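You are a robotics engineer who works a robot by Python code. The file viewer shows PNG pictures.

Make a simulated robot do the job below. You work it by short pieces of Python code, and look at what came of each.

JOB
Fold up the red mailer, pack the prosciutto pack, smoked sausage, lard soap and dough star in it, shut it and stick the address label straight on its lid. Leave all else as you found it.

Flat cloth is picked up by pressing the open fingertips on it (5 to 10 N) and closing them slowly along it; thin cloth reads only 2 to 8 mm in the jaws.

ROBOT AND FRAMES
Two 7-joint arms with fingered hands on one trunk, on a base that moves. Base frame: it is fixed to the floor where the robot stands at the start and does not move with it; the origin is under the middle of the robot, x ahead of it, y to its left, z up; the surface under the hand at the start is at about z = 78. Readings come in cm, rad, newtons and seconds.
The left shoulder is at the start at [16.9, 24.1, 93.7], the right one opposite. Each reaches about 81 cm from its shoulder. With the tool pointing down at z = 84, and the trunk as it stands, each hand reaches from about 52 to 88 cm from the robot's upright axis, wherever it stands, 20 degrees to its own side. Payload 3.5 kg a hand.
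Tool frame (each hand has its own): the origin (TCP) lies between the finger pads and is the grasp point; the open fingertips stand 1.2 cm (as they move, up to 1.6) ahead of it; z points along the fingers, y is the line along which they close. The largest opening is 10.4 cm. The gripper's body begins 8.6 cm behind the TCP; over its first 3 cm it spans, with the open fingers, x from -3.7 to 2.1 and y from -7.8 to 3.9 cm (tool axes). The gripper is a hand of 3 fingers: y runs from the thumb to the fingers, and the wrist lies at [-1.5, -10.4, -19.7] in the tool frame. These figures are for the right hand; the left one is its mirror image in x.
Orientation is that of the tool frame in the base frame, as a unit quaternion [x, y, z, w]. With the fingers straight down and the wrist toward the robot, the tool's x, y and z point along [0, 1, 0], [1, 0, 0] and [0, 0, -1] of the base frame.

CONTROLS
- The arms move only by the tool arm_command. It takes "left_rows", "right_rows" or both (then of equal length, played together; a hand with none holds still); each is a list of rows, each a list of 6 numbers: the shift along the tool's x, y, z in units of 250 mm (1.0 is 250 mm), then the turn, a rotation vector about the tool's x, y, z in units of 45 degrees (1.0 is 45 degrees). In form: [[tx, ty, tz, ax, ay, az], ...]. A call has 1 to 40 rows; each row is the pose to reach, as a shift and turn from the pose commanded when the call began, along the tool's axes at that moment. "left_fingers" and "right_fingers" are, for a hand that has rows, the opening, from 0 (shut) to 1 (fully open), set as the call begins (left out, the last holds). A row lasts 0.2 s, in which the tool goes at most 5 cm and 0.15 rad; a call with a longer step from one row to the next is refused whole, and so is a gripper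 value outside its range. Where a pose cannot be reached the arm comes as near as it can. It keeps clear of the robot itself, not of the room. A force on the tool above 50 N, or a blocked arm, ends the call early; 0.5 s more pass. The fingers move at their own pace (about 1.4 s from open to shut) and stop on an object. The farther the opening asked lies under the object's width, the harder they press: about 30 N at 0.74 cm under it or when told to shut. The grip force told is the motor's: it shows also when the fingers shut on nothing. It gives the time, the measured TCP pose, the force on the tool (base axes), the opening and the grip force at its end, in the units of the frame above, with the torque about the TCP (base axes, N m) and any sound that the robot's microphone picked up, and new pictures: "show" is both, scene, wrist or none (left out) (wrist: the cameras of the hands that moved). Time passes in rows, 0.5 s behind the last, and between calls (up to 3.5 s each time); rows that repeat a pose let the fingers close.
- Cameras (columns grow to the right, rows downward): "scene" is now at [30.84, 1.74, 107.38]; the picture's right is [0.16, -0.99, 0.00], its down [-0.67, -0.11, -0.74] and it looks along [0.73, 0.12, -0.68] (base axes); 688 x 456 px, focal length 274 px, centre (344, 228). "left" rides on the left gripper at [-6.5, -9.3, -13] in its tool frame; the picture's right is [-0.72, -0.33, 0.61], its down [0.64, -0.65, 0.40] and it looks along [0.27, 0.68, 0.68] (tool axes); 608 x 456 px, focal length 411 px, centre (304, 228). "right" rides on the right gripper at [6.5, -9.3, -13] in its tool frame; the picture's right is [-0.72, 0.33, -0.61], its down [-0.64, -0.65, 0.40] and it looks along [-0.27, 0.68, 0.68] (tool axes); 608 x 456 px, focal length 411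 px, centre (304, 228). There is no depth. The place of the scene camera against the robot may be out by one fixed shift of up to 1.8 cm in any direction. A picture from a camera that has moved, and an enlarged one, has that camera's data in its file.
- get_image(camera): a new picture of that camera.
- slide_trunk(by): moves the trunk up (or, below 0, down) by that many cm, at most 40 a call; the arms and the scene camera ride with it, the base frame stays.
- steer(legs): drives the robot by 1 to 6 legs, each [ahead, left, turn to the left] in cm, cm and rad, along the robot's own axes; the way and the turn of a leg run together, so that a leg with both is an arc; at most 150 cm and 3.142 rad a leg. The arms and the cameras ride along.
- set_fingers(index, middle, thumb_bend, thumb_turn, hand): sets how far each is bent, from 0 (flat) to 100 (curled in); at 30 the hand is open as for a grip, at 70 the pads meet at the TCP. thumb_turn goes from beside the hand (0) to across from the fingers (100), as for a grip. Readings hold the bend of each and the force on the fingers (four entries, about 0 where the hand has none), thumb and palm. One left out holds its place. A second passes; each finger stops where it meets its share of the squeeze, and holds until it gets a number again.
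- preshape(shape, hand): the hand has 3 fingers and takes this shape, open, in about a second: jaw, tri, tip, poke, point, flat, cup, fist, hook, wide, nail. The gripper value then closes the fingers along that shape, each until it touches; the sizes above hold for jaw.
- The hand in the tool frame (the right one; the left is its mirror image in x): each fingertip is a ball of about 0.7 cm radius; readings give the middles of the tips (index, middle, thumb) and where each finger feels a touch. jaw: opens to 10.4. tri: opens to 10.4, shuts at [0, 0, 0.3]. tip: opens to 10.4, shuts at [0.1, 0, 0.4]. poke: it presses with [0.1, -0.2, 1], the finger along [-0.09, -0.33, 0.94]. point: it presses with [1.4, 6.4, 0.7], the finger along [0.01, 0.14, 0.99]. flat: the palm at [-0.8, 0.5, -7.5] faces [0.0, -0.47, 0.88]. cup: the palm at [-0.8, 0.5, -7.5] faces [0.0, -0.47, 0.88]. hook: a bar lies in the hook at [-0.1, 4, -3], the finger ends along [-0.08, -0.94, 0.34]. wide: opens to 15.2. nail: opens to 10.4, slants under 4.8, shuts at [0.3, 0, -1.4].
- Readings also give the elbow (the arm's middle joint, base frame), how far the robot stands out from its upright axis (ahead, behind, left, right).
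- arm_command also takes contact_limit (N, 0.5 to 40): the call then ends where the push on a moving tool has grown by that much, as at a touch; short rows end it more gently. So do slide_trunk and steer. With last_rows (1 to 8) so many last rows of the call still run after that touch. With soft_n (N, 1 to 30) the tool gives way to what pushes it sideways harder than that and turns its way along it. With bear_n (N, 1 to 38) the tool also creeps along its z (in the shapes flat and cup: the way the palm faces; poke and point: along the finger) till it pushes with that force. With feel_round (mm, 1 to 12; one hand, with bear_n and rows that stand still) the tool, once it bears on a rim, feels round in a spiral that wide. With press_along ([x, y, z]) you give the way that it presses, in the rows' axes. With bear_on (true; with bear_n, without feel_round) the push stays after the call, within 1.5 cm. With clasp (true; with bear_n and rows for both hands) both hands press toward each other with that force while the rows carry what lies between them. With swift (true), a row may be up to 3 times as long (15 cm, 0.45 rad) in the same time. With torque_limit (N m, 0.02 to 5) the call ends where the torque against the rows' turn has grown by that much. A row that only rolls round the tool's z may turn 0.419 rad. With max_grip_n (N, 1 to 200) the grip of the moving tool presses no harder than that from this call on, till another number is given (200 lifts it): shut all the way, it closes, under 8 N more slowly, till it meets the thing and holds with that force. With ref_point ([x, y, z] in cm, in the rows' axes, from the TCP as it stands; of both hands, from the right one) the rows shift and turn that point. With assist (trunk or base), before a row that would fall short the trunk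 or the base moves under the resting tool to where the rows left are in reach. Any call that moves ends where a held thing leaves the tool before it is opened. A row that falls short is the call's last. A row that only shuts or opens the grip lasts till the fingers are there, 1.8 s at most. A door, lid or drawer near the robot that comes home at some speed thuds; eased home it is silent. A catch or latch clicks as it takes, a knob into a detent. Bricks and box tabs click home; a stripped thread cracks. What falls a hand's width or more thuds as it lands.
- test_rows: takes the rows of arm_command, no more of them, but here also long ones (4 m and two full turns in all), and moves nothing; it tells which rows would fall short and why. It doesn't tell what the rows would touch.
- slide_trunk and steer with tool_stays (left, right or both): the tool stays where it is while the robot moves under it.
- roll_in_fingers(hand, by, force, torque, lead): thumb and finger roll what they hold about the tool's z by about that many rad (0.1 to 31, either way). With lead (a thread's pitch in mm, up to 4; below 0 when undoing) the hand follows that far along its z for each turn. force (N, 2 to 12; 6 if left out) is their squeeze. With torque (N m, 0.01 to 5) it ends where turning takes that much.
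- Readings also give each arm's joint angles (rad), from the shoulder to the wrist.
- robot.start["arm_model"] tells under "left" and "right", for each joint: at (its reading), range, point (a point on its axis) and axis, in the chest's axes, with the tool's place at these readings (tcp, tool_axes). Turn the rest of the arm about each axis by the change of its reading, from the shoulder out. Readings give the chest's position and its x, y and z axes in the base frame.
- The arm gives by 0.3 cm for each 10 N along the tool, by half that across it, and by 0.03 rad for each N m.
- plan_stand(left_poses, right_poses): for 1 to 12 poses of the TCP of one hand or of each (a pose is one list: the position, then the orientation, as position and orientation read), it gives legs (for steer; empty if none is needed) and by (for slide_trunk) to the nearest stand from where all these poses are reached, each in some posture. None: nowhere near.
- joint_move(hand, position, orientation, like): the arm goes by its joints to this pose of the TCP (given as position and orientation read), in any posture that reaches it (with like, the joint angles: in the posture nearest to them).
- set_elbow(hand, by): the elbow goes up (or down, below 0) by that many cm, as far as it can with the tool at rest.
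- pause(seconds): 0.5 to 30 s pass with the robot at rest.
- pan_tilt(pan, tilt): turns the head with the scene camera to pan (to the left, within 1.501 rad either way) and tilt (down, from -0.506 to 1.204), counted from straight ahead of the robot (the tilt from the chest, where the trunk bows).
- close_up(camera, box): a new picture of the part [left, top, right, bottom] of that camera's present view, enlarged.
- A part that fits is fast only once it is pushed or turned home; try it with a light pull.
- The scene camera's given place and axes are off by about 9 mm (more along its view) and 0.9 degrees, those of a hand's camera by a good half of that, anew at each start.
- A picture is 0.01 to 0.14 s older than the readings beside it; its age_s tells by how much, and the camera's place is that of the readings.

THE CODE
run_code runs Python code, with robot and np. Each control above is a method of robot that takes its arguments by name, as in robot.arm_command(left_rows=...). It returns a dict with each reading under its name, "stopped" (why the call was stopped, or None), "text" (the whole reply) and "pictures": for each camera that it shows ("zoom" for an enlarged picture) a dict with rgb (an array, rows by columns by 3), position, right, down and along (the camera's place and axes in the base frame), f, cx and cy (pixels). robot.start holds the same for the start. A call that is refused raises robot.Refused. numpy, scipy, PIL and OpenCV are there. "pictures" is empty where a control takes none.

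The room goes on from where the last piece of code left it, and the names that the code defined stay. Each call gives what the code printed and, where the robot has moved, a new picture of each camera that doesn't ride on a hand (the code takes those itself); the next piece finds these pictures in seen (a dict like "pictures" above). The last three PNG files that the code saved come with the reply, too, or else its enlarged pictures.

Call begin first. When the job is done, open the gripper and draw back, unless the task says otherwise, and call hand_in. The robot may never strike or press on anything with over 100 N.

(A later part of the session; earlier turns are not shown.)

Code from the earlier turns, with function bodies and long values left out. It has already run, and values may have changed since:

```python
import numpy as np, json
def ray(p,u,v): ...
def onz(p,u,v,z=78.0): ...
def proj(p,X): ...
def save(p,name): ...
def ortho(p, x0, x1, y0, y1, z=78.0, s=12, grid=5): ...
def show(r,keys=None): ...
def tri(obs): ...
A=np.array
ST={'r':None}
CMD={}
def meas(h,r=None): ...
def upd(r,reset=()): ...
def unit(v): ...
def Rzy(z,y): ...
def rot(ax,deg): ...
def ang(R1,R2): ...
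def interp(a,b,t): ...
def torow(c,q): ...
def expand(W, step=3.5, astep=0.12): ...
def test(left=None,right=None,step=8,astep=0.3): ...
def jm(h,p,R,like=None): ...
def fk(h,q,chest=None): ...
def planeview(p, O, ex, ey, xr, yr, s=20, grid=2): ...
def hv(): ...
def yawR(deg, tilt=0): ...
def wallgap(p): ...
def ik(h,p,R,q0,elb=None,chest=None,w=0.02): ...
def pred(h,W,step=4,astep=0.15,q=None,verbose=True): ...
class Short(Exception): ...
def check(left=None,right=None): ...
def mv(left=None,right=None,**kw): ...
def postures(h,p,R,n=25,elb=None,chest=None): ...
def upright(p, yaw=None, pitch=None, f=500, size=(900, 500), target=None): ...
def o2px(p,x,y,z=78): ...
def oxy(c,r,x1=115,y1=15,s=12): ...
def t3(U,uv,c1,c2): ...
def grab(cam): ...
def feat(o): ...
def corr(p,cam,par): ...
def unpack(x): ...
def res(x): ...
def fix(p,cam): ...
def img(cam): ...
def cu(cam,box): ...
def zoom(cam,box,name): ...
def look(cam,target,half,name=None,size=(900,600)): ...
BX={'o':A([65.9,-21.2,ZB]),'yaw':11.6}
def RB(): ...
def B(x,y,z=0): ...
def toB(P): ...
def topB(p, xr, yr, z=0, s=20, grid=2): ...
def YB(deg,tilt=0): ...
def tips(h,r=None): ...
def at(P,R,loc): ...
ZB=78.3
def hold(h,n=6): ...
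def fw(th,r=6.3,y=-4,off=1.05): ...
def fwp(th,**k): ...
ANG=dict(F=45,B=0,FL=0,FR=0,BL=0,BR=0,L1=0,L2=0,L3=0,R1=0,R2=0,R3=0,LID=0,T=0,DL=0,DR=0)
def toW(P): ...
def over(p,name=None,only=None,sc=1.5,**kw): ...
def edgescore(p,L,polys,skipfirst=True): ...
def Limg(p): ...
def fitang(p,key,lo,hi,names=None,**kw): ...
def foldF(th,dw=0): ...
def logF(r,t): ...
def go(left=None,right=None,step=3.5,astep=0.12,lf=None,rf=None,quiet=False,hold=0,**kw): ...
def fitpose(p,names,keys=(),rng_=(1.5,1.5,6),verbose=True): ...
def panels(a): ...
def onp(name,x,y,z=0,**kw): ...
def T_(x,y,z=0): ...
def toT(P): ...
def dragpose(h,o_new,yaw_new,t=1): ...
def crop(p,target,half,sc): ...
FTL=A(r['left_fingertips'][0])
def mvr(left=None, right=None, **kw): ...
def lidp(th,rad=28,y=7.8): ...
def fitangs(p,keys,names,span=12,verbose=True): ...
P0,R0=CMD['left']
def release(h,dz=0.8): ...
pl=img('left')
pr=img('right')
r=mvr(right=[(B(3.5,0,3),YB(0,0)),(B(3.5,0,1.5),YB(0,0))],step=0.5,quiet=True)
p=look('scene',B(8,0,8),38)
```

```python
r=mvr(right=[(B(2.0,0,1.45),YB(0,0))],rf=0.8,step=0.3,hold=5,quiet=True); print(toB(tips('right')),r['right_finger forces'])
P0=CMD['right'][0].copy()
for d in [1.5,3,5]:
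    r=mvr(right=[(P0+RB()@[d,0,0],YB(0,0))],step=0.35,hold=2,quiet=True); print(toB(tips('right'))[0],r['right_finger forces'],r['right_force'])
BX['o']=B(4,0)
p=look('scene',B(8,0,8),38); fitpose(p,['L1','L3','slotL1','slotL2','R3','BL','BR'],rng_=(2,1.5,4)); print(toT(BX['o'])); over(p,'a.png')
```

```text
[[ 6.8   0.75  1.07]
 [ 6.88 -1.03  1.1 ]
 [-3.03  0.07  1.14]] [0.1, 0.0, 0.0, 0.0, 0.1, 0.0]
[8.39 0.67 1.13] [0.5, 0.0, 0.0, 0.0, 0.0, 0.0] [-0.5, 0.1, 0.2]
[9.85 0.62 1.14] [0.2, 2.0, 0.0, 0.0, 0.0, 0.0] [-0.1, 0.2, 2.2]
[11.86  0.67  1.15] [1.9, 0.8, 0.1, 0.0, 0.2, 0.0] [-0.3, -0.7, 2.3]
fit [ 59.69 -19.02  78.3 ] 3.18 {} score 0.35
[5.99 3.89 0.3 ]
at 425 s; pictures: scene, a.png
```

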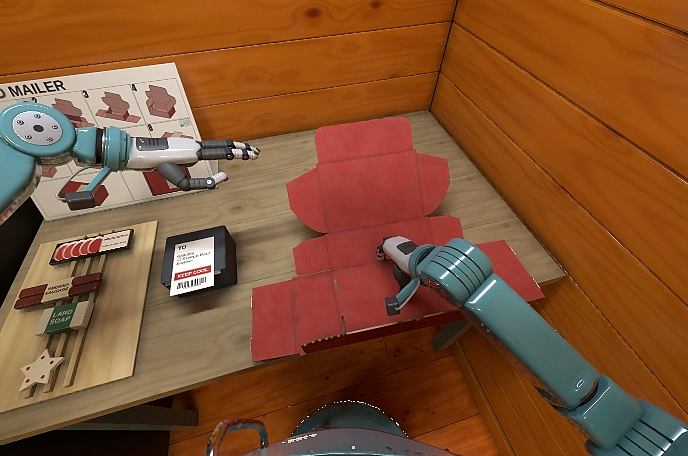

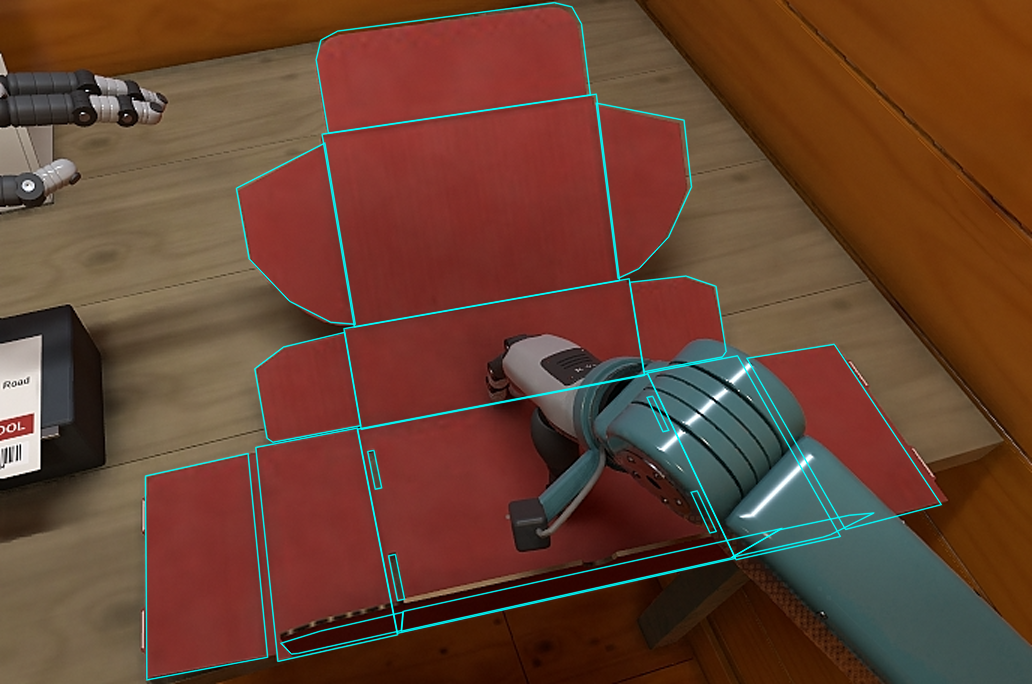

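```python
r=robot.slide_trunk(by=7,tool_stays='both'); upd(r,['left','right']); show(r)
fitangs(p,['B','LID'],['BL','BR','DL','DR','T'],span=10)
print(toB(onp('T',35.5,8,-1.1)))
W=[lidp(36,y=16),lidp(36)]
pred('left',W+[lidp(t) for t in range(40,140,10)])
r=mv(left=W,step=2,quiet=True); print(toB(tips('left')),r['left_finger forces'])
r=mvr(left=[lidp(t) for t in (40,45,50)],step=1,quiet=True); print(r['left_finger forces'])
r=mvr(right=[(B(1,0,4),YB(0,0))],rf=0.3,quiet=True)
W=[(B(-0.5,-9,5),YB(45,0)),(B(-1,-20,4),YB(85,0)),(B(-1,-20,1.4),YB(85,0))]
pred('right',W); print(check(right=W))
```

```text
L p=[77.96 12.71 95.37] F=[ 0.7  0.3 -0.1] w=5.25 ff=[0. 0. 0. 0. 0. 0.] elb=[ 48.38  38.16 111.63]
R p=[ 62.82 -19.32  79.85] F=[-1.6 -0.7  3.9] w=8.41 ff=[0.  3.5 0.1 0.  0.1 0. ] elb=[ 29.21 -37.28  99.77]
stops so far: 1
{'B': 34.1, 'LID': 8.0} score 0.43
[29.72  8.   16.75]
left err 0.80 0.040 wall 65.0 q [ 0.41  0.95 -1.14  2.34  0.84 -0.49 -0.19] elb [ 42.69  40.71 110.16] wrist [ 49.44  13.69 107.38]
Traceback (most recent call last):
  File "code62", line 7, in <module>
    r=mv(left=W,step=2,quiet=True); print(toB(tips('left')),r['left_finger forces'])
  File "code15", line 19, in mv
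    if not ok: raise Short(t)
               ^^^^^^^^^^^^^^
Short: left hand would fall short: row 3, 4, 5 (row 3: the arm is stretched; short by 1.3 cm and 0.0 rad; the last pose is in reach with the trunk moved by -15.0 cm; with assist the robot looks for a place from which the rows are in reach)
left fingertips at the last pose, as now bent (base frame): [[89.7, -9.4, 95.0], [92.1, -9.5, 93.9], [85.7, -4.1, 95.1]]
at 427 s; pictures: scene
```

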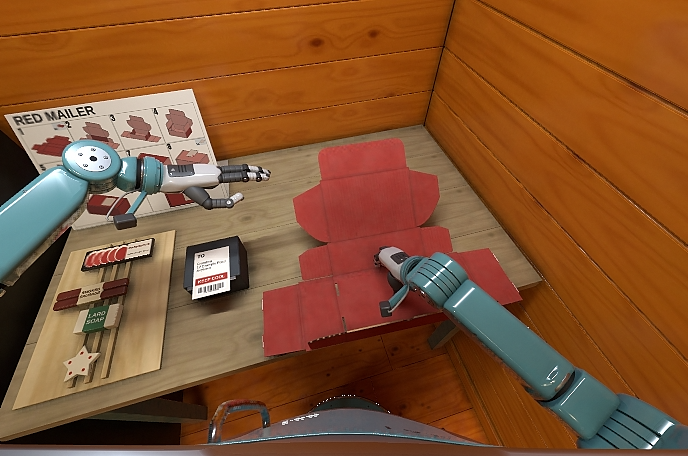

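```python
def lidp(th,rad=27.5,y=7.8):
    t=np.radians(th)
    R=YB(np.interp(th,[35,80],[-64,-86]),np.interp(th,[8,70,110,135],[10,24,24,15]))
    return at(B(7.9+rad*np.cos(t),y,rad*np.sin(t)),R,FTL)
W=[lidp(34,y=15),lidp(34)]
pred('left',W+[lidp(t) for t in range(40,140,10)])
r=mv(left=W,step=2,quiet=True); print(toB(tips('left')),r['left_finger forces'])
r=mvr(right=[(CMD['right'][0]+RB()@[-1.5,0,0.1],None)],quiet=True,step=0.5)
r=mvr(left=[lidp(t) for t in (40,45,50)],step=1,quiet=True); print(r['left_finger forces'])
r=mvr(right=[(B(1,0,4),YB(0,0))],rf=0.3,quiet=True)
W=[(B(-0.5,-9,5),YB(45,0)),(B(-1,-20,4),YB(85,0)),(B(-1,-20,1.4),YB(85,0))]
pred('right',W); print(check(right=W))
```

```text
left err 0.00 0.000 wall 64.2 q [ 0.2   0.81 -0.83  2.42  0.81 -0.87 -0.22] elb [ 39.27  38.52 106.33] wrist [ 49.02  12.56 110.11]
[[30.53  7.99 15.45]
 [32.91  8.36 14.35]
 [25.46 12.15 15.53]] [0.0, 0.0, 0.0, 0.1, 0.1, 0.0]
[0.1, 0.1, 0.1, 0.1, 0.0, 0.0]
right err 0.00 0.000 wall 9.0 q [ 0.59  0.75 -0.77  1.19  1.61 -1.27 -1.66] elb [ 34.71 -49.37 109.06] wrist [ 60.97 -49.53  99.43]
(True, 'every row is in reach\nright fingertips at the last pose, as now bent (base frame): [[59.4, -36.6, 79.3], [61.1, -36.6, 79.3], [59.8, -41.6, 79.4]]')
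at 435 s; pictures: scene
```

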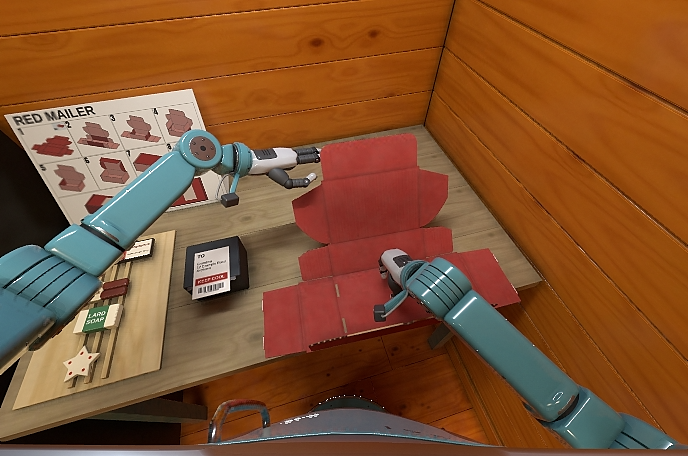

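```python
def gaps(r):
    P,R,pts=fk('right',r['right_joint angles']); return wallgap(pts[3]).round(1),wallgap(pts[5]).round(1)
for w in [(B(-0.5,-9,5),YB(40,0)),(B(-0.5,-15,4.5),YB(60,0)),(B(-0.5,-20,4),YB(75,0))]:
    r=mv(right=w,quiet=True); print(gaps(r))
    if gaps(r)[0]<10.5: r=upd(robot.set_elbow(hand='right',by=-5),['right']); print('elbow',gaps(r))
r=mv(right=(B(-0.5,-20,1.5),YB(75,0)),step=0.5,quiet=True)
r=hold('right',22); print(toB(tips('right')),gaps(r))
p=look('scene',B(8,0,8),38); fitpose(p,['L1','L3','slotL1','slotL2','slotR2'],rng_=(1,1,3)); fitangs(p,['B','LID'],['BL','BR','DL','DR','T'],span=14); over(p,'a.png')
```

```text
(np.float64(12.7), np.float64(23.2))
(np.float64(10.6), np.float64(14.9))
(np.float64(10.8), np.float64(9.1))
L p=[82.59 -1.5  93.99] F=[ 0.9  0.  -0.9] w=5.14 ff=[0.3 0.  0.1 0.  0.  0. ] elb=[ 53.89  28.21 109.78]
R p=[ 60.59 -38.83  79.45] F=[-3.1 -0.2 21.8] w=3.2 ff=[11.   0.   0.1  0.1 10.7  0.1] elb=[ 33.88 -49.8  109.15]
right joints allow a turn about the tool's z of: [4.887, -1.92]
stops so far: 1
[[ -0.27 -17.55   0.83]
 [  1.42 -18.1    0.78]
 [ -0.91 -21.93   0.82]] (np.float64(12.2), np.float64(9.4))
fit [ 59.56 -19.13  78.3 ] 2.97 {} score 0.38
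{'B': 48.2, 'LID': 9.5} score 0.39
at 442 s; pictures: scene, a.png
```

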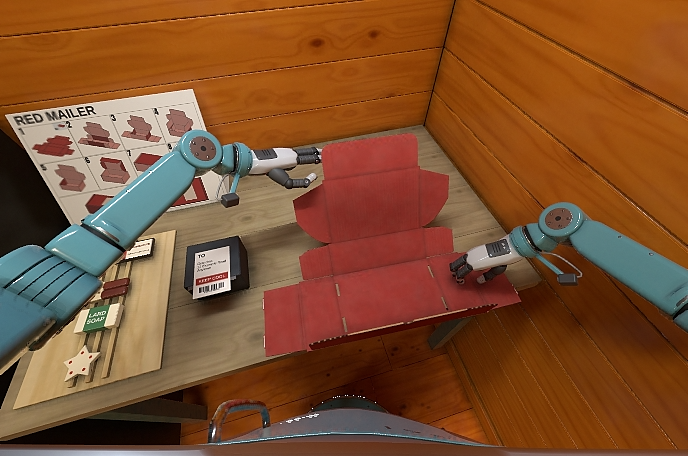

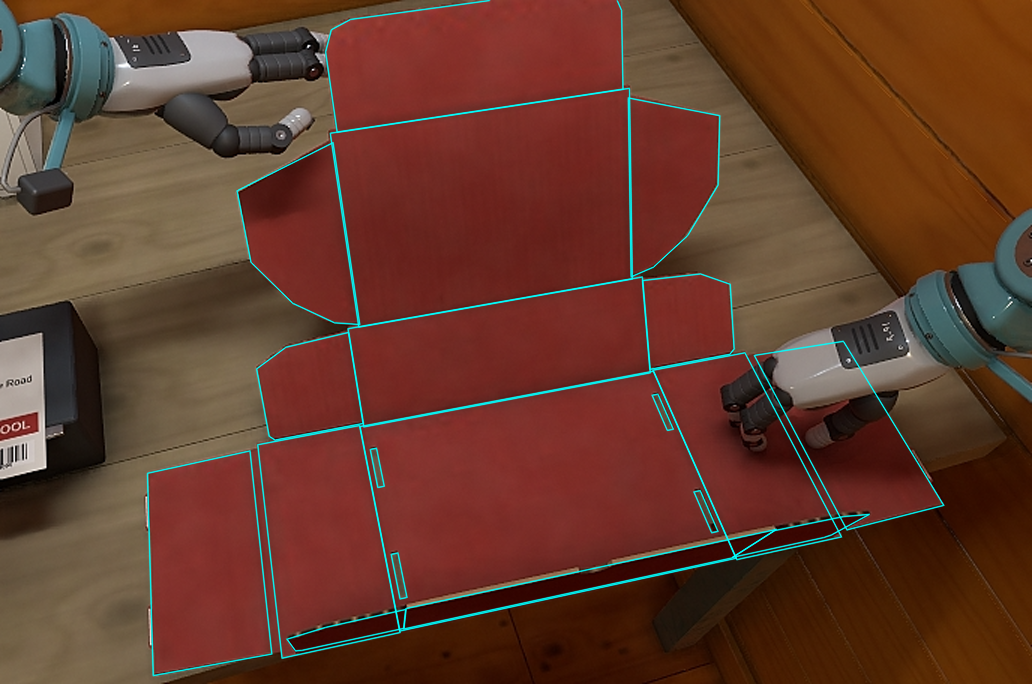

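```python
r=mvr(left=[lidp(t) for t in range(55,86,5)],step=1.2,quiet=True); print(r['left_finger forces'])
r=upd(robot.set_fingers(thumb_turn=95,thumb_bend=100,hand='left')); print(r['left_fingertips'])
def lowp(b,lid=12,s=4.0,y=7.8,off=1.05,yaw=None,tilt=22):
    P=onp('LID',16.1+s,y,-0.15-off+0.15,B=b,LID=lid)
    yaw=np.interp(b,[70,120],[-110,-95]) if yaw is None else yaw
    return at(P,YB(yaw,tilt),FTL)
W=[at(B(10.4,7.8,27),YB(-108,22),FTL),at(B(11.6,7.8,20),YB(-110,22),FTL),lowp(68,14,s=6),lowp(70,12)]
pred('left',W+[lowp(b) for b in range(75,121,5)])
r=mvr(left=W,step=1.2,quiet=True); print(r['left_finger forces'],toB(tips('left')))
p=look('scene',B(8,0,12),38); ANG.update(B=70,LID=14); fitangs(p,['B','LID'],['BL','BR','DL','DR','T'],span=14); over(p,'a.png')
```

```text
[0.6, 0.0, 0.1, 0.0, 0.0, 0.0]
[[-1.8, 10.13, -3.2], [1.12, 9.92, -1.24], [-3.4, 3.96, -4.37]]
left err 0.03 0.002 wall 63.7 q [ 0.4   0.56 -0.78  1.55  1.6  -0.86 -1.27] elb [ 44.02  31.85 103.6 ] wrist [64.4  13.73 97.33]
[0.7, 0.1, 0.0, 0.0, 0.1, 0.1] [[12.2   7.9  11.84]
 [14.08  6.42 10.86]
 [12.98 14.28 12.7 ]]
{'B': 54.5, 'LID': 49.6} score 0.43
at 452 s; pictures: scene, a.png
```

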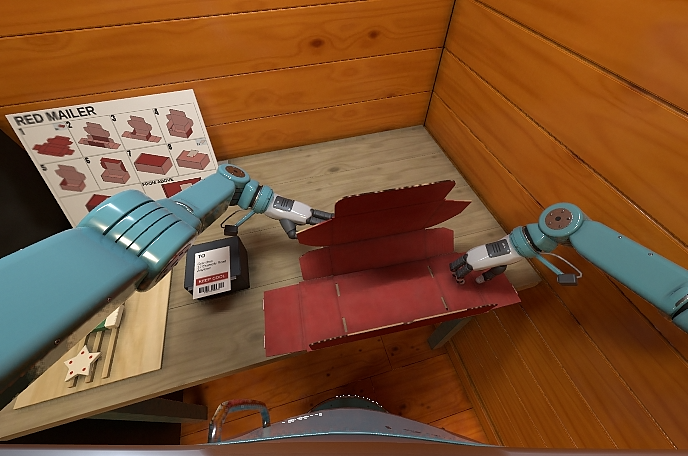

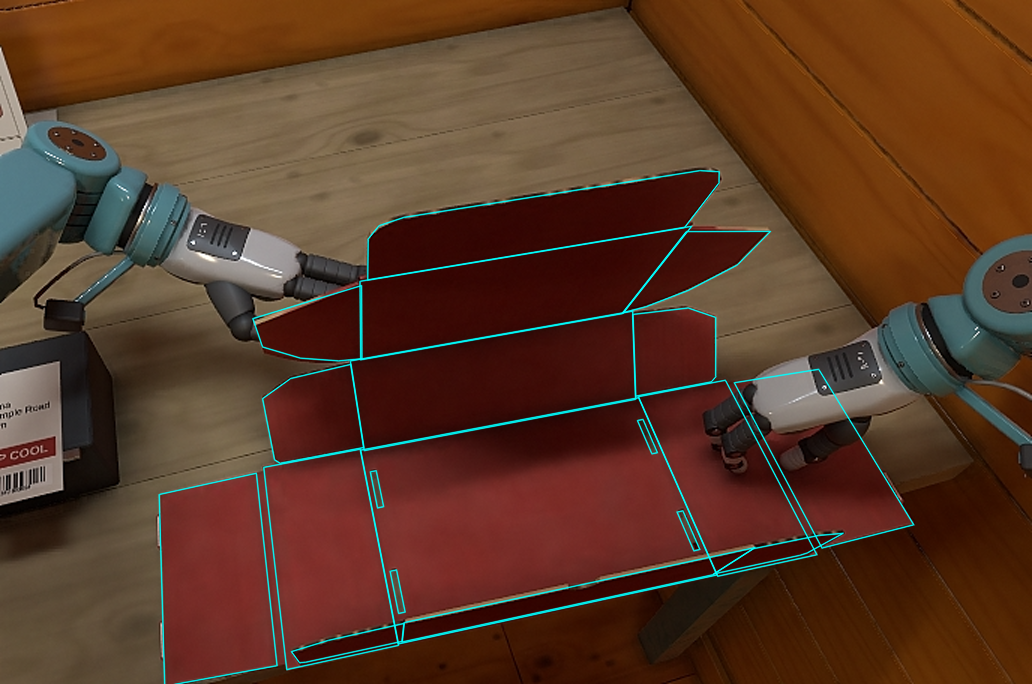

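```python
def bwp(b,s=6.3,y=7.8,off=1.0,yaw=None,tilt=10):
    P=onp('B',7.9+s,y,-off,B=b)
    yaw=np.interp(b,[50,115],[-112,-100]) if yaw is None else yaw
    return at(P,YB(yaw,tilt),FTL)
W=[at(B(14.5,7.8,9),YB(-112,14),FTL),at(B(15,7.8,5.2),YB(-112,10),FTL),bwp(45),bwp(55),bwp(60)]
pred('left',W+[bwp(b) for b in range(65,121,5)])
for w in W: 
    P,R=w; print(toB(P+R@A([-6.5,-9.3,-13])),toB(P+R@A([1.5,-10.4,-19.7])))
r=mvr(left=W,step=0.8,quiet=True); print(r['left_finger forces'],toB(tips('left')))
p=look('scene',B(8,0,12),38); ANG.update(B=60,LID=35); fitangs(p,['B','LID'],['BL','BR','DL','DR','T'],span=14); over(p,'a.png')
```

```text
left err 3.82 0.207 wall 62.2 q [ 0.98 -0.01 -0.65  0.04  1.56 -1.32 -1.98] elb [ 56.12  13.48 111.79] wrist [77.27 11.05 93.62]
[17.29 29.23 14.67] [25.71 28.72 20.9 ]
[17.62 28.81 12.31] [25.88 27.9  18.72]
[15.58 28.81 10.82] [23.84 27.9  17.23]
[14.49 28.85 11.64] [22.77 28.07 18.04]
[13.73 28.89 12.  ] [22.01 28.24 18.4 ]
Traceback (most recent call last):
  File "code66", line 10, in <module>
    r=mvr(left=W,step=0.8,quiet=True); print(r['left_finger forces'],toB(tips('left')))
  File "code56", line 7, in mvr
    try: return mv(None if L is None else list(L),None if Rr_ is None else list(Rr_),**kw)
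                ~~^^^^^^^^^^^^^^^^^^^^^^^^^^^^^^^^^^^^^^^^^^^^^^^^^^^^^^^^^^^^^^^^^^^^^^^^
  File "code15", line 19, in mv
    if not ok: raise Short(t)
               ^^^^^^^^^^^^^^
Short: left hand would fall short: row 1, 2, 3, 4, 5 (row 1: the arm is stretched; short by 3.2 cm and 0.14 rad; the last pose is in reach with the trunk moved by -10.0 cm; with assist the robot looks for a place from which the rows are in reach)
left fingertips at the last pose, as now bent (base frame): [[71.0, -10.6, 83.4], [72.9, -11.7, 82.3], [71.5, -4.6, 85.6]]
at 452 s; pictures: scene
```

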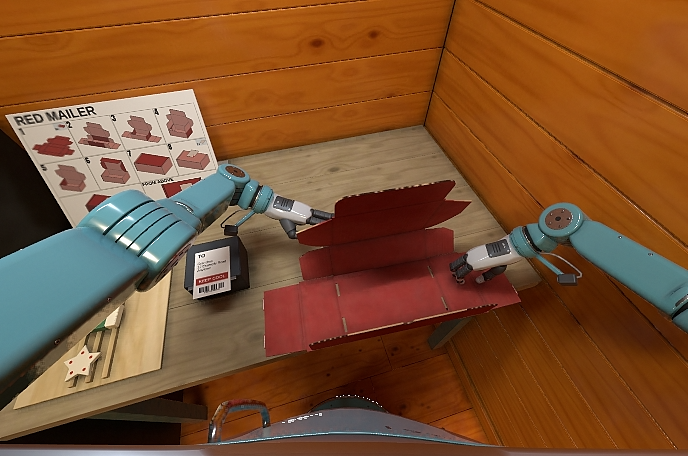

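```python
r=release('right',0.3)
for i in range(3):
    r=robot.slide_trunk(by=-3.5,tool_stays='both'); upd(r,['left','right']); print(gaps(r),r['stopped'])
    if gaps(r)[0]<12: r=upd(robot.set_elbow(hand='right',by=-4),['right']); print('elbow',gaps(r),r['right_joint angles'])
r=hold('right',22)
pred('left',W+[bwp(b) for b in range(65,121,5)])
r=mvr(left=W,step=0.8,quiet=True); print(r['left_finger forces'],toB(tips('left')))
p=look('scene',B(8,0,12),38); ANG.update(B=60,LID=35); fitangs(p,['B','LID'],['BL','BR','DL','DR','T'],span=14); over(p,'a.png')
```

```text
STOPPED: stopped in row 5 (right hand): the held thing left the tool; the commanded pose is now the measured one
L p=[74.71 -3.32 83.97] F=[-0.6 -0.2 -0.3] w=5.76 ff=[0.  0.  0.  0.  0.3 0.1] elb=[ 57.3   15.67 112.98]
R p=[ 60.3  -38.92  79.48] F=[-0.5 -0.1 -0.4] w=3.05 ff=[0.1 0.1 0.  0.  0.1 0. ] elb=[ 33.8  -50.09 109.71]
right joints allow a turn about the tool's z of: [4.887, -1.92]
stops so far: 1
stopped in row 5 (right hand): the held thing left the tool; the commanded pose is now the measured one
(np.float64(11.5), np.float64(9.5)) None
elbow (np.float64(14.5), np.float64(9.3)) [0.428, 0.672, -0.443, 1.3, 1.4, -1.333, -1.478]
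(np.float64(14.5), np.float64(9.4)) None
(np.float64(14.4), np.float64(9.3)) None
L p=[75.01 -3.18 84.01] F=[ 0.4  0.3 -0.3] w=5.67 ff=[0.2 0.  0.1 0.1 0.  0. ] elb=[ 57.75  14.13 113.71]
R p=[ 60.52 -38.94  79.51] F=[-4.1 -0.2 21.6] w=3.3 ff=[ 8.1  1.   0.   0.  12.7  0. ] elb=[ 32.86 -47.16 105.43]
right joints allow a turn about the tool's z of: [2.269, -1.92]
stops so far: 1
left err 4.05 0.221 wall 62.2 q [ 1.   -0.01 -0.66  0.04  1.57 -1.34 -1.97] elb [ 56.39  13.42 111.29] wrist [77.78 10.98 93.41]
Traceback (most recent call last):
  File "code67", line 8, in <module>
    r=mvr(left=W,step=0.8,quiet=True); print(r['left_finger forces'],toB(tips('left')))
  File "code56", line 7, in mvr
    try: return mv(None if L is None else list(L),None if Rr_ is None else list(Rr_),**kw)
                ~~^^^^^^^^^^^^^^^^^^^^^^^^^^^^^^^^^^^^^^^^^^^^^^^^^^^^^^^^^^^^^^^^^^^^^^^^
  File "code15", line 19, in mv
    if not ok: raise Short(t)
               ^^^^^^^^^^^^^^
Short: left hand would fall short: row 1, 2, 3, 4 (row 1: the arm is stretched; short by 2.7 cm and 0.14 rad; another posture of the arm reaches the last pose; with assist the robot looks for a place from which the rows are in reach)
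left fingertips at the last pose, as now bent (base frame): [[70.5, -10.4, 82.9], [72.7, -11.8, 82.1], [69.9, -3.7, 85.1]]
at 462 s; pictures: scene
```

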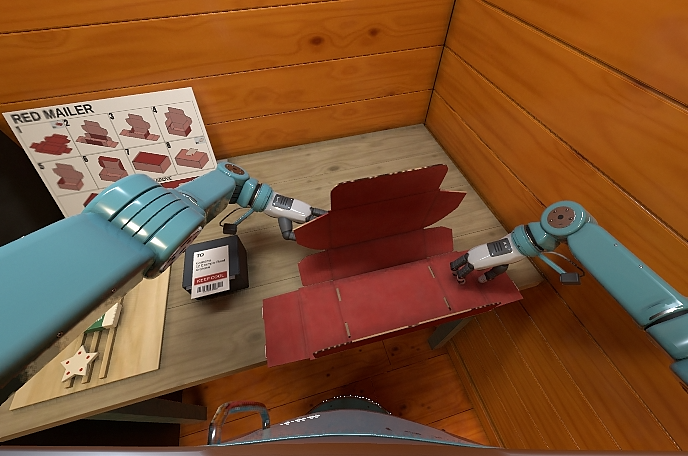

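```python
r=ST['r']; print(r['chest position'],r['trunk travel left (down, up)'],r['robot x, y, heading'],r['left_joint angles'],r['left_fingertips'])
p=look('scene',B(8,0,8),38); fitpose(p,['L1','L3','slotL1','slotL2','slotR2'],rng_=(1.5,1.5,5)); ANG.update(B=50,LID=45); fitangs(p,['B','LID'],['BL','BR','DL','DR','T'],span=14); over(p,'a.png'); print(toT(BX['o']))
r=robot.slide_trunk(by=-4,tool_stays='left'); upd(r,['left']); show(r); print(r['chest position'],gaps(r))
```

```text
[25.96, -4.29, 127.84] [-37.3, 38.1] [23.22, -4.13, -0.155] [1.103, 0.03, -0.761, 0.035, 1.794, -1.422, -2.093] [[-1.42, 9.39, -2.23], [1.12, 9.92, -1.24], [-4.02, 3.56, -5.41]]
fit [ 58.8  -19.33  78.3 ] 5.55 {} score 0.34
{'B': 51.8, 'LID': 43.8} score 0.44
[5.07 3.7  0.3 ]
L p=[75.03 -3.19 84.05] F=[ 0.3 -0.3 -0.4] w=5.81 ff=[0.6 0.1 0.  0.1 0.  0. ] elb=[ 58.22  13.77 113.89]
R p=[ 60.63 -38.92  79.55] F=[-6.  -2.4 29.3] w=3.1 ff=[15.4  0.8  0.   0.  13.3  0.1] elb=[ 33.   -47.5  105.39]
left hand out of reach, approached as far as the arm can: row 1
stops so far: 1
[26.03, -4.24, 127.58] (np.float64(14.7), np.float64(9.2))
at 464 s; pictures: scene, a.png
```

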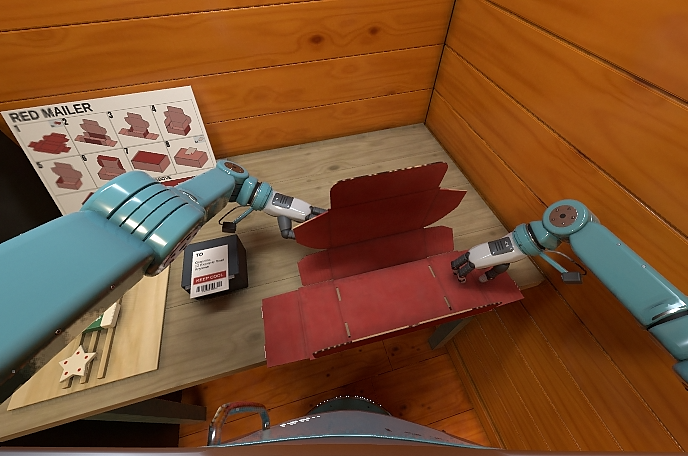

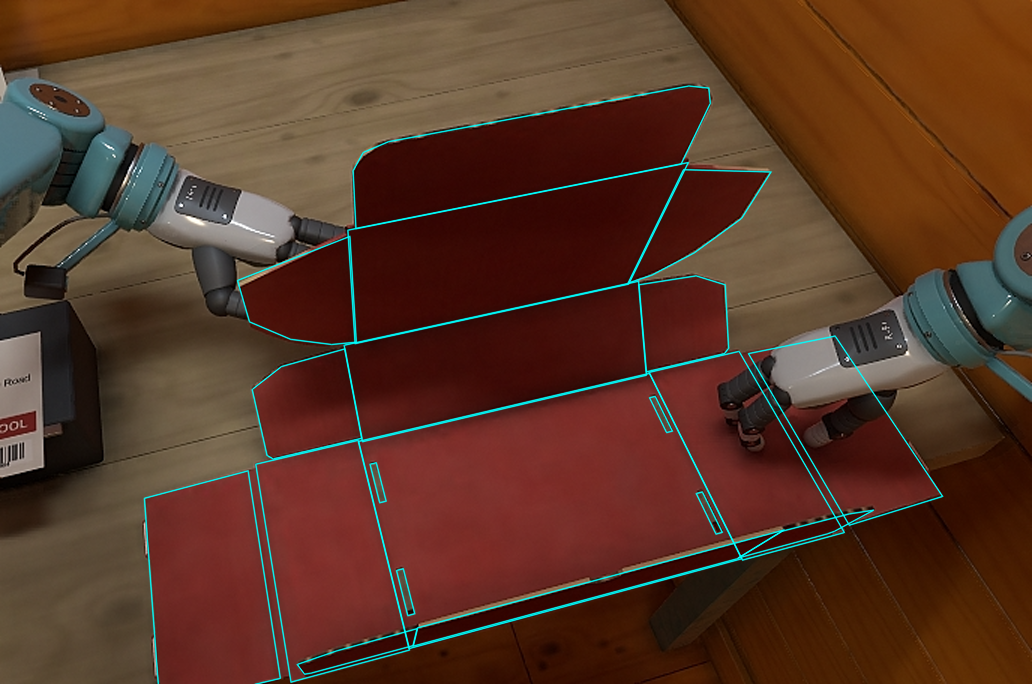

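```python
r=hold('right',20)
P0,R0=CMD['left']; T0=toB(P0+R0@FTL); print(T0)
W=[at(B(T0[0]+0.5,13,T0[2]+1),YB(-100,20),FTL),at(B(T0[0]+1.5,21,T0[2]+3),YB(-90,15),FTL)]
pred('left',W)
r=mvr(left=W,step=1.2,quiet=True); print(r['left_finger forces'],r['left_joint angles'])
r=upd(robot.preshape(shape='flat',hand='left'))
r=upd(robot.set_fingers(index=0,middle=5,thumb_turn=95,thumb_bend=90,hand='left')); print(r['left_fingertips'],r['left_bend'])
p=look('scene',B(8,0,12),38); ANG.update(B=45,LID=30); fitangs(p,['B','LID'],['BL','BR','DL','DR','T'],span=14); over(p,'a.png')
r=robot.slide_trunk(by=-10,tool_stays='both'); upd(r,['left']); show(r); print(r['chest position'],gaps(r))
```

```text
L p=[75.12 -3.3  84.06] F=[ 0.3  0.3 -0.4] w=5.74 ff=[0.3 0.1 0.  0.  0.  0.1] elb=[ 58.4  13.7 113.8]
R p=[ 60.71 -38.89  79.5 ] F=[-0.7 -0.3 19.6] w=3.09 ff=[13.6  0.4  0.1  0.   6.   0. ] elb=[ 33.   -47.5  105.39]
right joints allow a turn about the tool's z of: [2.269, -1.92]
stops so far: 1
[13.66  7.55 11.66]
left err 4.96 0.277 wall 67.2 q [ 1.1   0.32 -0.56  0.04  1.67 -1.62 -1.96] elb [ 58.85  23.2  114.31] wrist [81.78 29.4  99.5 ]
Traceback (most recent call last):
  File "code69", line 6, in <module>
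    r=mvr(left=W,step=1.2,quiet=True); print(r['left_finger forces'],r['left_joint angles'])
  File "code56", line 7, in mvr
    try: return mv(None if L is None else list(L),None if Rr_ is None else list(Rr_),**kw)
                ~~^^^^^^^^^^^^^^^^^^^^^^^^^^^^^^^^^^^^^^^^^^^^^^^^^^^^^^^^^^^^^^^^^^^^^^^^
  File "code15", line 19, in mv
    if not ok: raise Short(t)
               ^^^^^^^^^^^^^^
Short: left hand would fall short: row 1, 2, 3, 4 (row 1: joint 4 at its end (1 is at the shoulder); short by 3.2 cm and 0.105 rad; another posture of the arm reaches the last pose; with assist the robot looks for a place from which the rows are in reach)
left fingertips at the last pose, as now bent (base frame): [[71.6, 3.0, 93.0], [74.0, 2.6, 91.9], [68.3, 9.2, 94.4]]
at 466 s; pictures: scene
```

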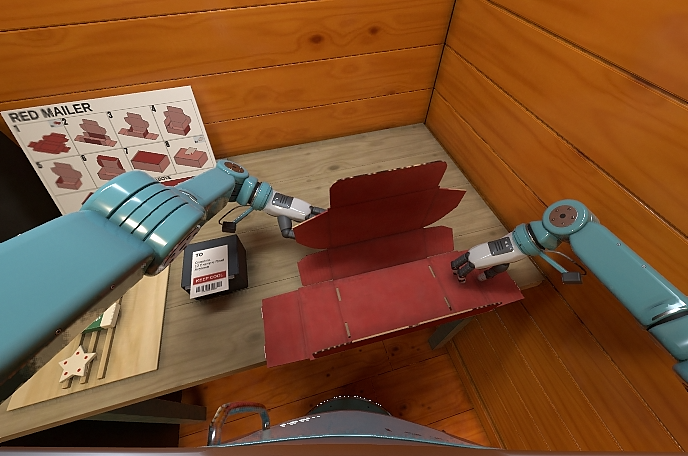

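```python
q0=A(ST['r']['left_joint angles']); qs=q0.copy(); qs[3]=0.9; qs[0]-=0.3
w=at(B(T0[0]+0.5,21,T0[2]+3),YB(-92,15),FTL)
q1,e,ea,pts=ik('left',w[0],w[1],qs); print(q0,q1,e,ea,pts[3])
for t in np.linspace(0,1,6):
    P,R,pts=fk('left',q0+(q1-q0)*t); print(toB(P+R@FTL),toB(P+R@A([-6.5,-9.3,-13])))
```

```text
[ 1.11  0.03 -0.73  0.02  1.76 -1.44 -2.09] [ 0.38  0.53 -0.16  1.47  1.42 -1.42 -1.27] 0.0005061419529351663 1.7525256966042384e-05 [ 44.49  32.18 103.09]
[13.76  7.47 11.51] [17.02 29.41 14.16]
[13.59  8.12 11.18] [16.13 30.24 13.04]
[13.95 10.12 11.34] [15.17 32.35 13.16]
[14.42 13.24 11.93] [13.9  35.43 14.41]
[14.6  17.05 13.  ] [12.05 38.93 16.73]
[14.16 21.   14.66] [ 9.46 42.19 19.96]
at 466 s; pictures: none, as the robot has not moved
```

```python
r=jm('left',w[0],w[1],like=q1); print(r['left_joint angles'])
r=upd(robot.preshape(shape='flat',hand='left'))
r=upd(robot.set_fingers(index=0,middle=5,thumb_turn=95,thumb_bend=90,hand='left')); print(r['left_fingertips'],r['left_bend'])
p=look('scene',B(8,0,12),38); ANG.update(B=45,LID=30); fitangs(p,['B','LID'],['BL','BR','DL','DR','T'],span=14); over(p,'a.png')
r=robot.slide_trunk(by=-10,tool_stays='both'); upd(r,['left']); show(r); print(r['chest position'],gaps(r))
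```

```text
L p=[71.56 11.66 87.97] F=[ 0.8 -0.1 -1.1] w=5.78 ff=[0.  0.  0.  0.  0.1 0. ] elb=[ 44.63  32.07 103.09]
R p=[ 60.76 -38.89  79.5 ] F=[-0.4 -0.8 20.3] w=3.22 ff=[9.6 0.3 0.1 0.  9.8 0. ] elb=[ 33.01 -47.59 105.27]
stops so far: 1
[0.389, 0.531, -0.176, 1.461, 1.424, -1.408, -1.278]
[[-1.12, 9.6, -2.48], [1.09, 9.91, -1.3], [-5.43, 3.33, -4.18]] [0.0, 5.0, 92.0, 21.0]
{'B': 48.1, 'LID': 41.1} score 0.46
L p=[71.38 11.68 88.15] F=[-0.5  0.  -0.7] w=6.13 ff=[0.  0.  0.  0.1 0.  0. ] elb=[46.83 34.65 94.78]
R p=[ 60.49 -38.91  79.42] F=[-1.2 -0.6 19.9] w=3.18 ff=[5.2 5.3 0.  0.  9.3 0.2] elb=[ 31.92 -52.05  97.93]
stops so far: 1
[28.74, -4.75, 117.56] (np.float64(10.5), np.float64(9.2))
at 473 s; pictures: scene, a.png
```

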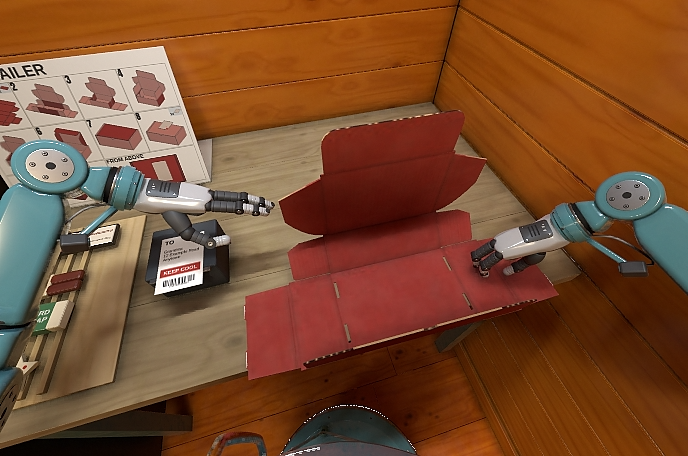

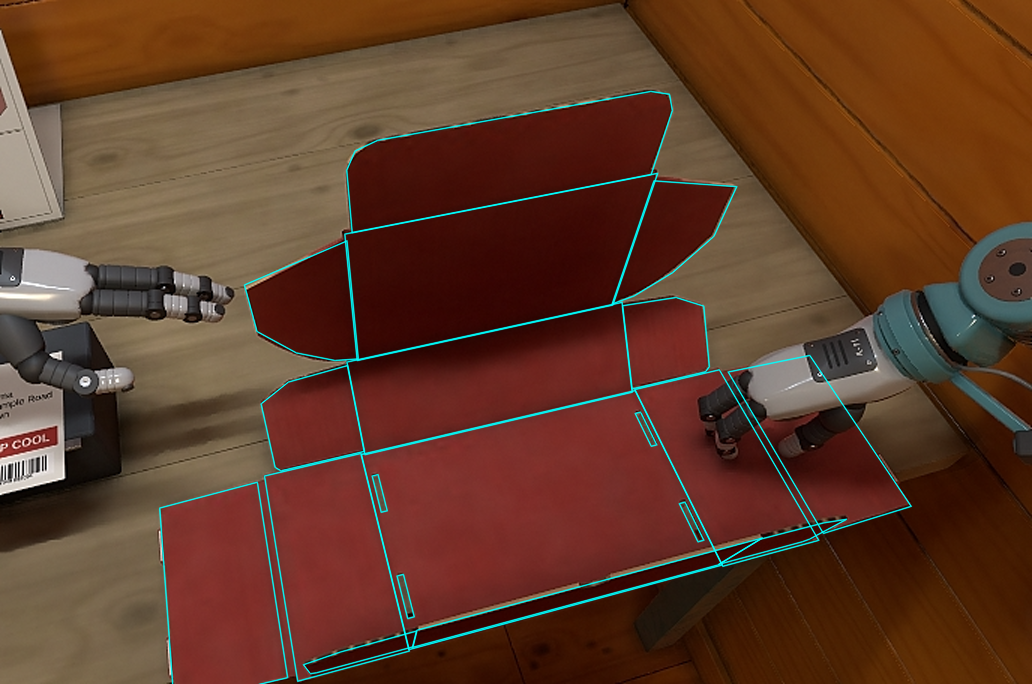

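```python
r=upd(robot.preshape(shape='poke',hand='left'))
r=upd(robot.set_fingers(index=0,hand='left')); print(r['left_fingertips'],r['left_bend'])
FTL=A(r['left_fingertips'][0])
r=release('right',2.0)
r=mv(right=[(B(-1,-18,4.5),YB(75,0)),(B(-2,0,4),YB(80,0)),(B(-2,0,1.5),YB(80,0))],step=2,quiet=True); print(gaps(r))
r=hold('right',24); print(toB(tips('right')))
p=look('scene',B(8,0,8),38); fitpose(p,['L1','L3','slotL1','slotL2','R3'],rng_=(1,1,3)); fitangs(p,['B','LID'],['BL','BR','DL','DR','T'],span=10); over(p,'a.png')
def bwp(b,s=6.3,y=8.3,off=1.0,yaw=None,tilt=10):
    P=onp('B',7.9+s,y,-off,B=b)
    yaw=np.interp(b,[50,115],[-104,-95]) if yaw is None else yaw
    return at(P,YB(yaw,tilt),FTL)
W=[at(B(16,21,14),YB(-100,12),FTL),at(B(16,15,6),YB(-104,10),FTL),at(B(15.5,8.3,3.6),YB(-104,10),FTL),bwp(45)]
q=pred('left',W); q=pred('left',W[:3]); q=pred('left',W+[bwp(b) for b in range(55,121,5)])
```

```text
[[-0.73, 3.9, 0.7], [0.85, -0.46, -4.74], [-0.6, -0.3, -4.04]] [41.0, 93.0, 100.0, 100.0]
resync right 1.14 0.009
(np.float64(16.2), np.float64(28.6))
L p=[71.41 11.61 88.15] F=[ 0.2 -0.1  0.3] w=8.63 ff=[0.  0.  0.1 0.  0.  0. ] elb=[46.87 34.76 94.98]
R p=[ 56.96 -19.44  79.54] F=[-2.6 -2.5 22.8] w=3.38 ff=[ 5.7  0.8  0.   0.  16.3  0.1] elb=[ 35.18 -45.45  93.11]
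right joints allow a turn about the tool's z of: [1.92, -3.316]
stops so far: 1
[[-2.04  2.41  0.81]
 [-0.31  2.06  0.88]
 [-2.26 -2.38  0.99]]
fit [ 58.85 -19.29  78.3 ] 5.62 {} score 0.29
{'B': 48.4, 'LID': 40.9} score 0.42
left err 0.00 0.000 wall 59.7 q [ 0.72  0.27 -0.51  1.5   1.21 -1.44 -1.01] elb [53.01 22.64 93.69] wrist [75.72  7.39 99.63]
left err 0.00 0.000 wall 59.7 q [ 0.79  0.25 -0.5   1.36  1.22 -1.44 -1.08] elb [54.54 21.77 94.87] wrist [78.25  7.64 99.52]
left err 0.00 0.000 wall 59.7 q [ 0.48  0.33 -0.51  1.98  1.02 -1.42 -0.63] elb [47.23 25.24 90.59] wrist [ 65.54   7.2  101.65]
at 482 s; pictures: scene, a.png
```

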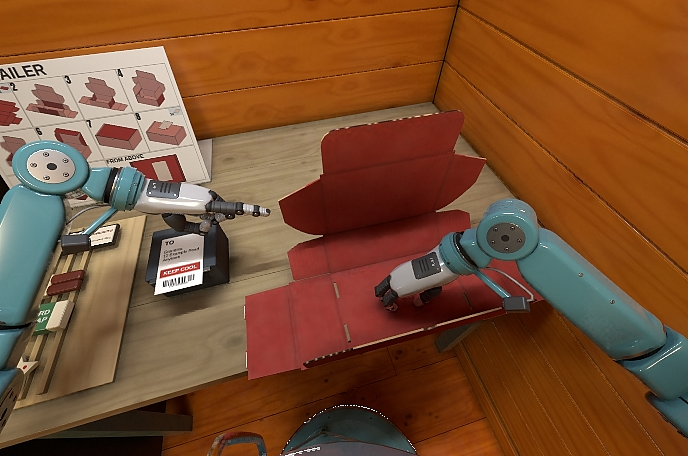

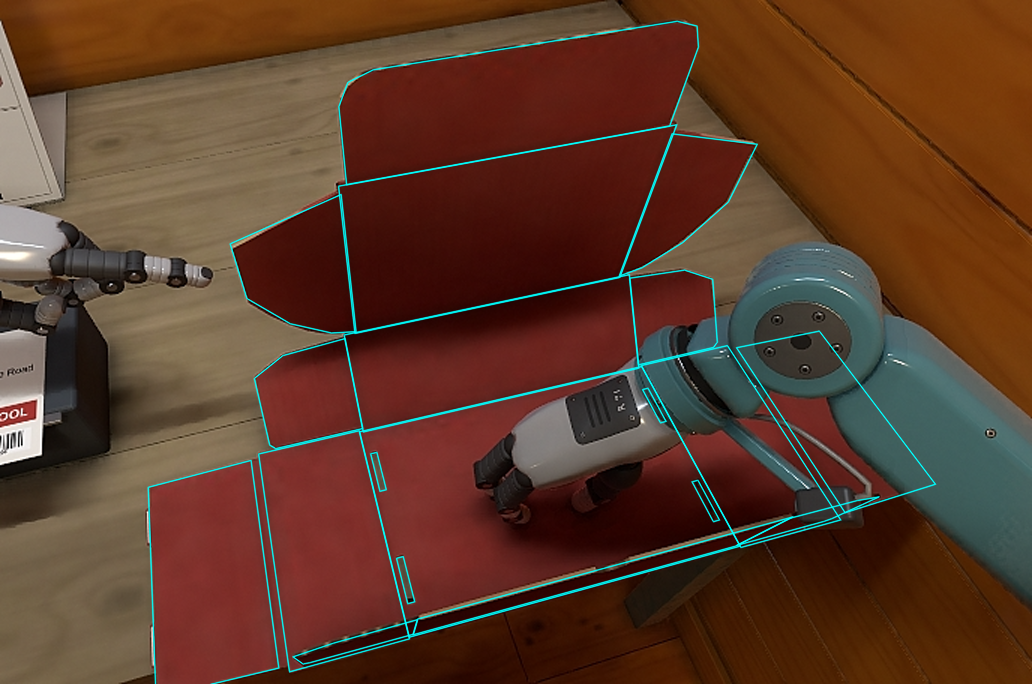

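```python
r=upd(robot.set_fingers(index=0,hand='left')); print(r['left_fingertips'],r['left_bend']); FTL=A(r['left_fingertips'][0])
def bwp(b,s=6.5,y=8.5,off=1.0,yaw=None,tilt=None):
    P=onp('B',7.9+s,y,-off,B=b)
    yaw=np.interp(b,[50,115],[-110,-97]) if yaw is None else yaw
    return at(P,YB(yaw,np.interp(b,[50,80],[0,8]) if tilt is None else tilt),FTL)
W=[at(B(16.5,21,14),YB(-102,5),FTL),at(B(16.5,13,7),YB(-108,0),FTL),at(B(15.5,8.5,4),YB(-110,0),FTL),bwp(46)]
q=pred('left',W[:3])
r=mv(left=W,step=1.5,quiet=True); print(r['left_finger forces'],toB(tips('left')))
for b in [60,75,90]:
    r=mvr(left=[bwp(x) for x in (b-10,b-5,b)],step=0.5,hold=2,quiet=True); print(b,A(r['left_force'])@RB(),r['left_finger forces'],A(r['right_force'])@RB(),toB(tips('left'))[0])
p=look('scene',B(5,0,12),38); ANG.update(B=88,LID=22); fitangs(p,['B','LID'],['BL','BR','DL','DR','T'],span=14); over(p,'a.png')
```

```text
[[-1.22, 9.74, -2.5], [0.85, -0.46, -4.74], [-0.6, -0.3, -4.04]] [0.0, 93.0, 100.0, 100.0]
left err 0.00 0.000 wall 62.0 q [ 0.88  0.29 -0.55  1.22  1.18 -1.54 -1.23] elb [56.46 22.57 96.91] wrist [81.1   9.56 99.52]
[0.9, 0.0, 0.0, 0.1, 0.0, 0.0] [[13.21  8.52  3.62]
 [18.5  17.29  6.02]
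 [17.08 17.63  5.33]]
60 [0.63 0.24 0.4 ] [0.8, 0.0, 0.0, 0.0, 0.0, 0.1] [-0.78 -1.83 23.1 ] [12.44  8.81  4.4 ]
75 [ 2.19  0.79 -0.3 ] [1.3, 0.0, 0.0, 0.0, 0.1, 0.1] [-1.1 -2.  24.9] [11.4   8.32  5.74]
90 [ 5.  -1.3 -1.2] [4.9, 0.1, 0.0, 0.1, 0.1, 0.0] [-1.73 -1.24 24.2 ] [8.59 8.75 6.38]
{'B': 90.4, 'LID': 25.3} score 0.38
at 495 s; pictures: scene, a.png
```

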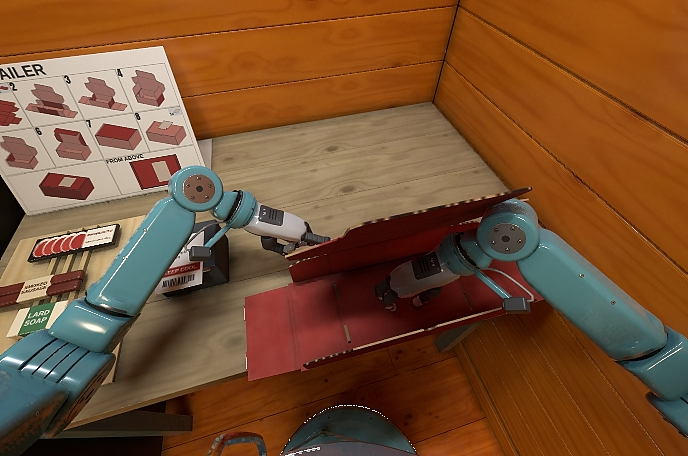

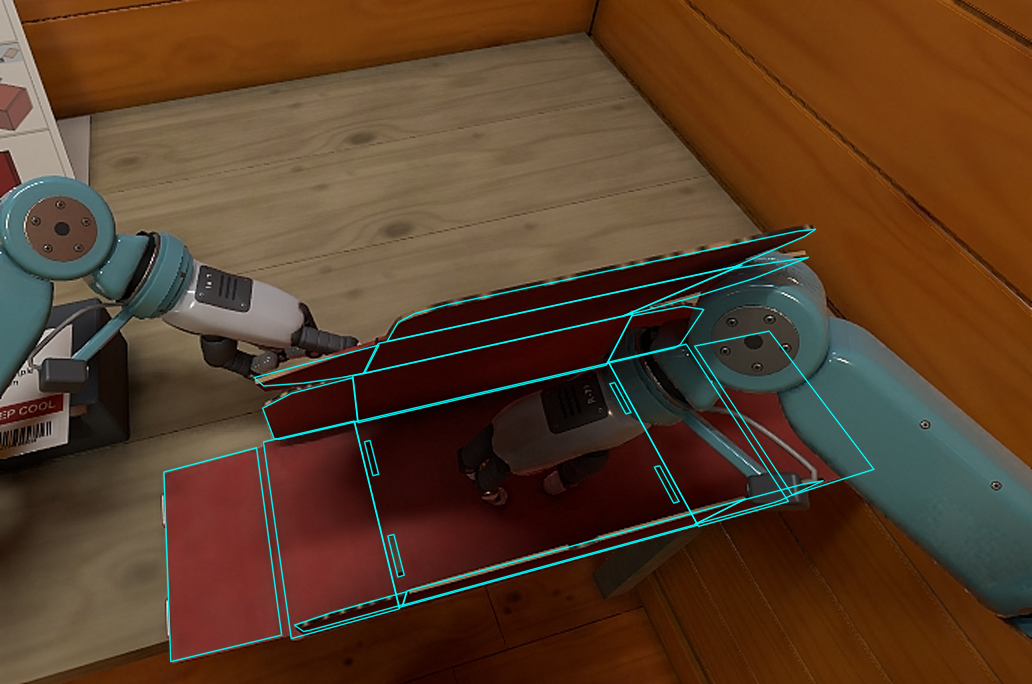

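```python
for b in [100,108,115]:
    r=mvr(left=[bwp(x) for x in (b-4,b)],step=0.4,hold=2,quiet=True); print(b,A(r['left_force'])@RB(),r['left_finger forces'],A(r['right_force'])@RB(),toB(tips('left'))[0],toB(tips('right'))[2])
p=look('scene',B(5,0,12),38); ANG.update(B=113,LID=-8); fitangs(p,['B','LID'],['BL','BR','DL','DR','T'],span=10); over(p,'a.png')
for i in range(3): r=robot.pause(seconds=3); print(r['left_force'],r['left_finger forces'])
```

```text
100 [ 2.63  1.15 -1.3 ] [2.2, 0.0, 0.0, 0.0, 0.0, 0.0] [-1.82 -1.13 23.9 ] [8.3  8.28 6.86] [-2.38 -2.4   0.86]
108 [ 6.4  -0.33 -3.4 ] [5.5, 0.0, 0.0, 0.0, 0.0, 0.0] [-2.9   0.18 25.2 ] [6.97 8.23 6.61] [-2.39 -2.38  0.83]
115 [ 5.37  1.48 -1.2 ] [3.9, 0.0, 0.0, 0.0, 0.1, 0.0] [-2.69 -0.74 25.1 ] [5.82 8.34 6.88] [-2.39 -2.4   0.85]
{'B': 113.5, 'LID': -9.5} score 0.33
[1.2, -0.1, 1.0] [1.5, 0.1, 0.0, 0.1, 0.0, 0.0]
[5.0, 0.8, -0.3] [4.4, 0.1, 0.0, 0.0, 0.0, 0.0]
[3.7, 1.8, -0.9] [4.2, 0.1, 0.0, 0.1, 0.0, 0.0]
at 510 s; pictures: scene, a.png
```

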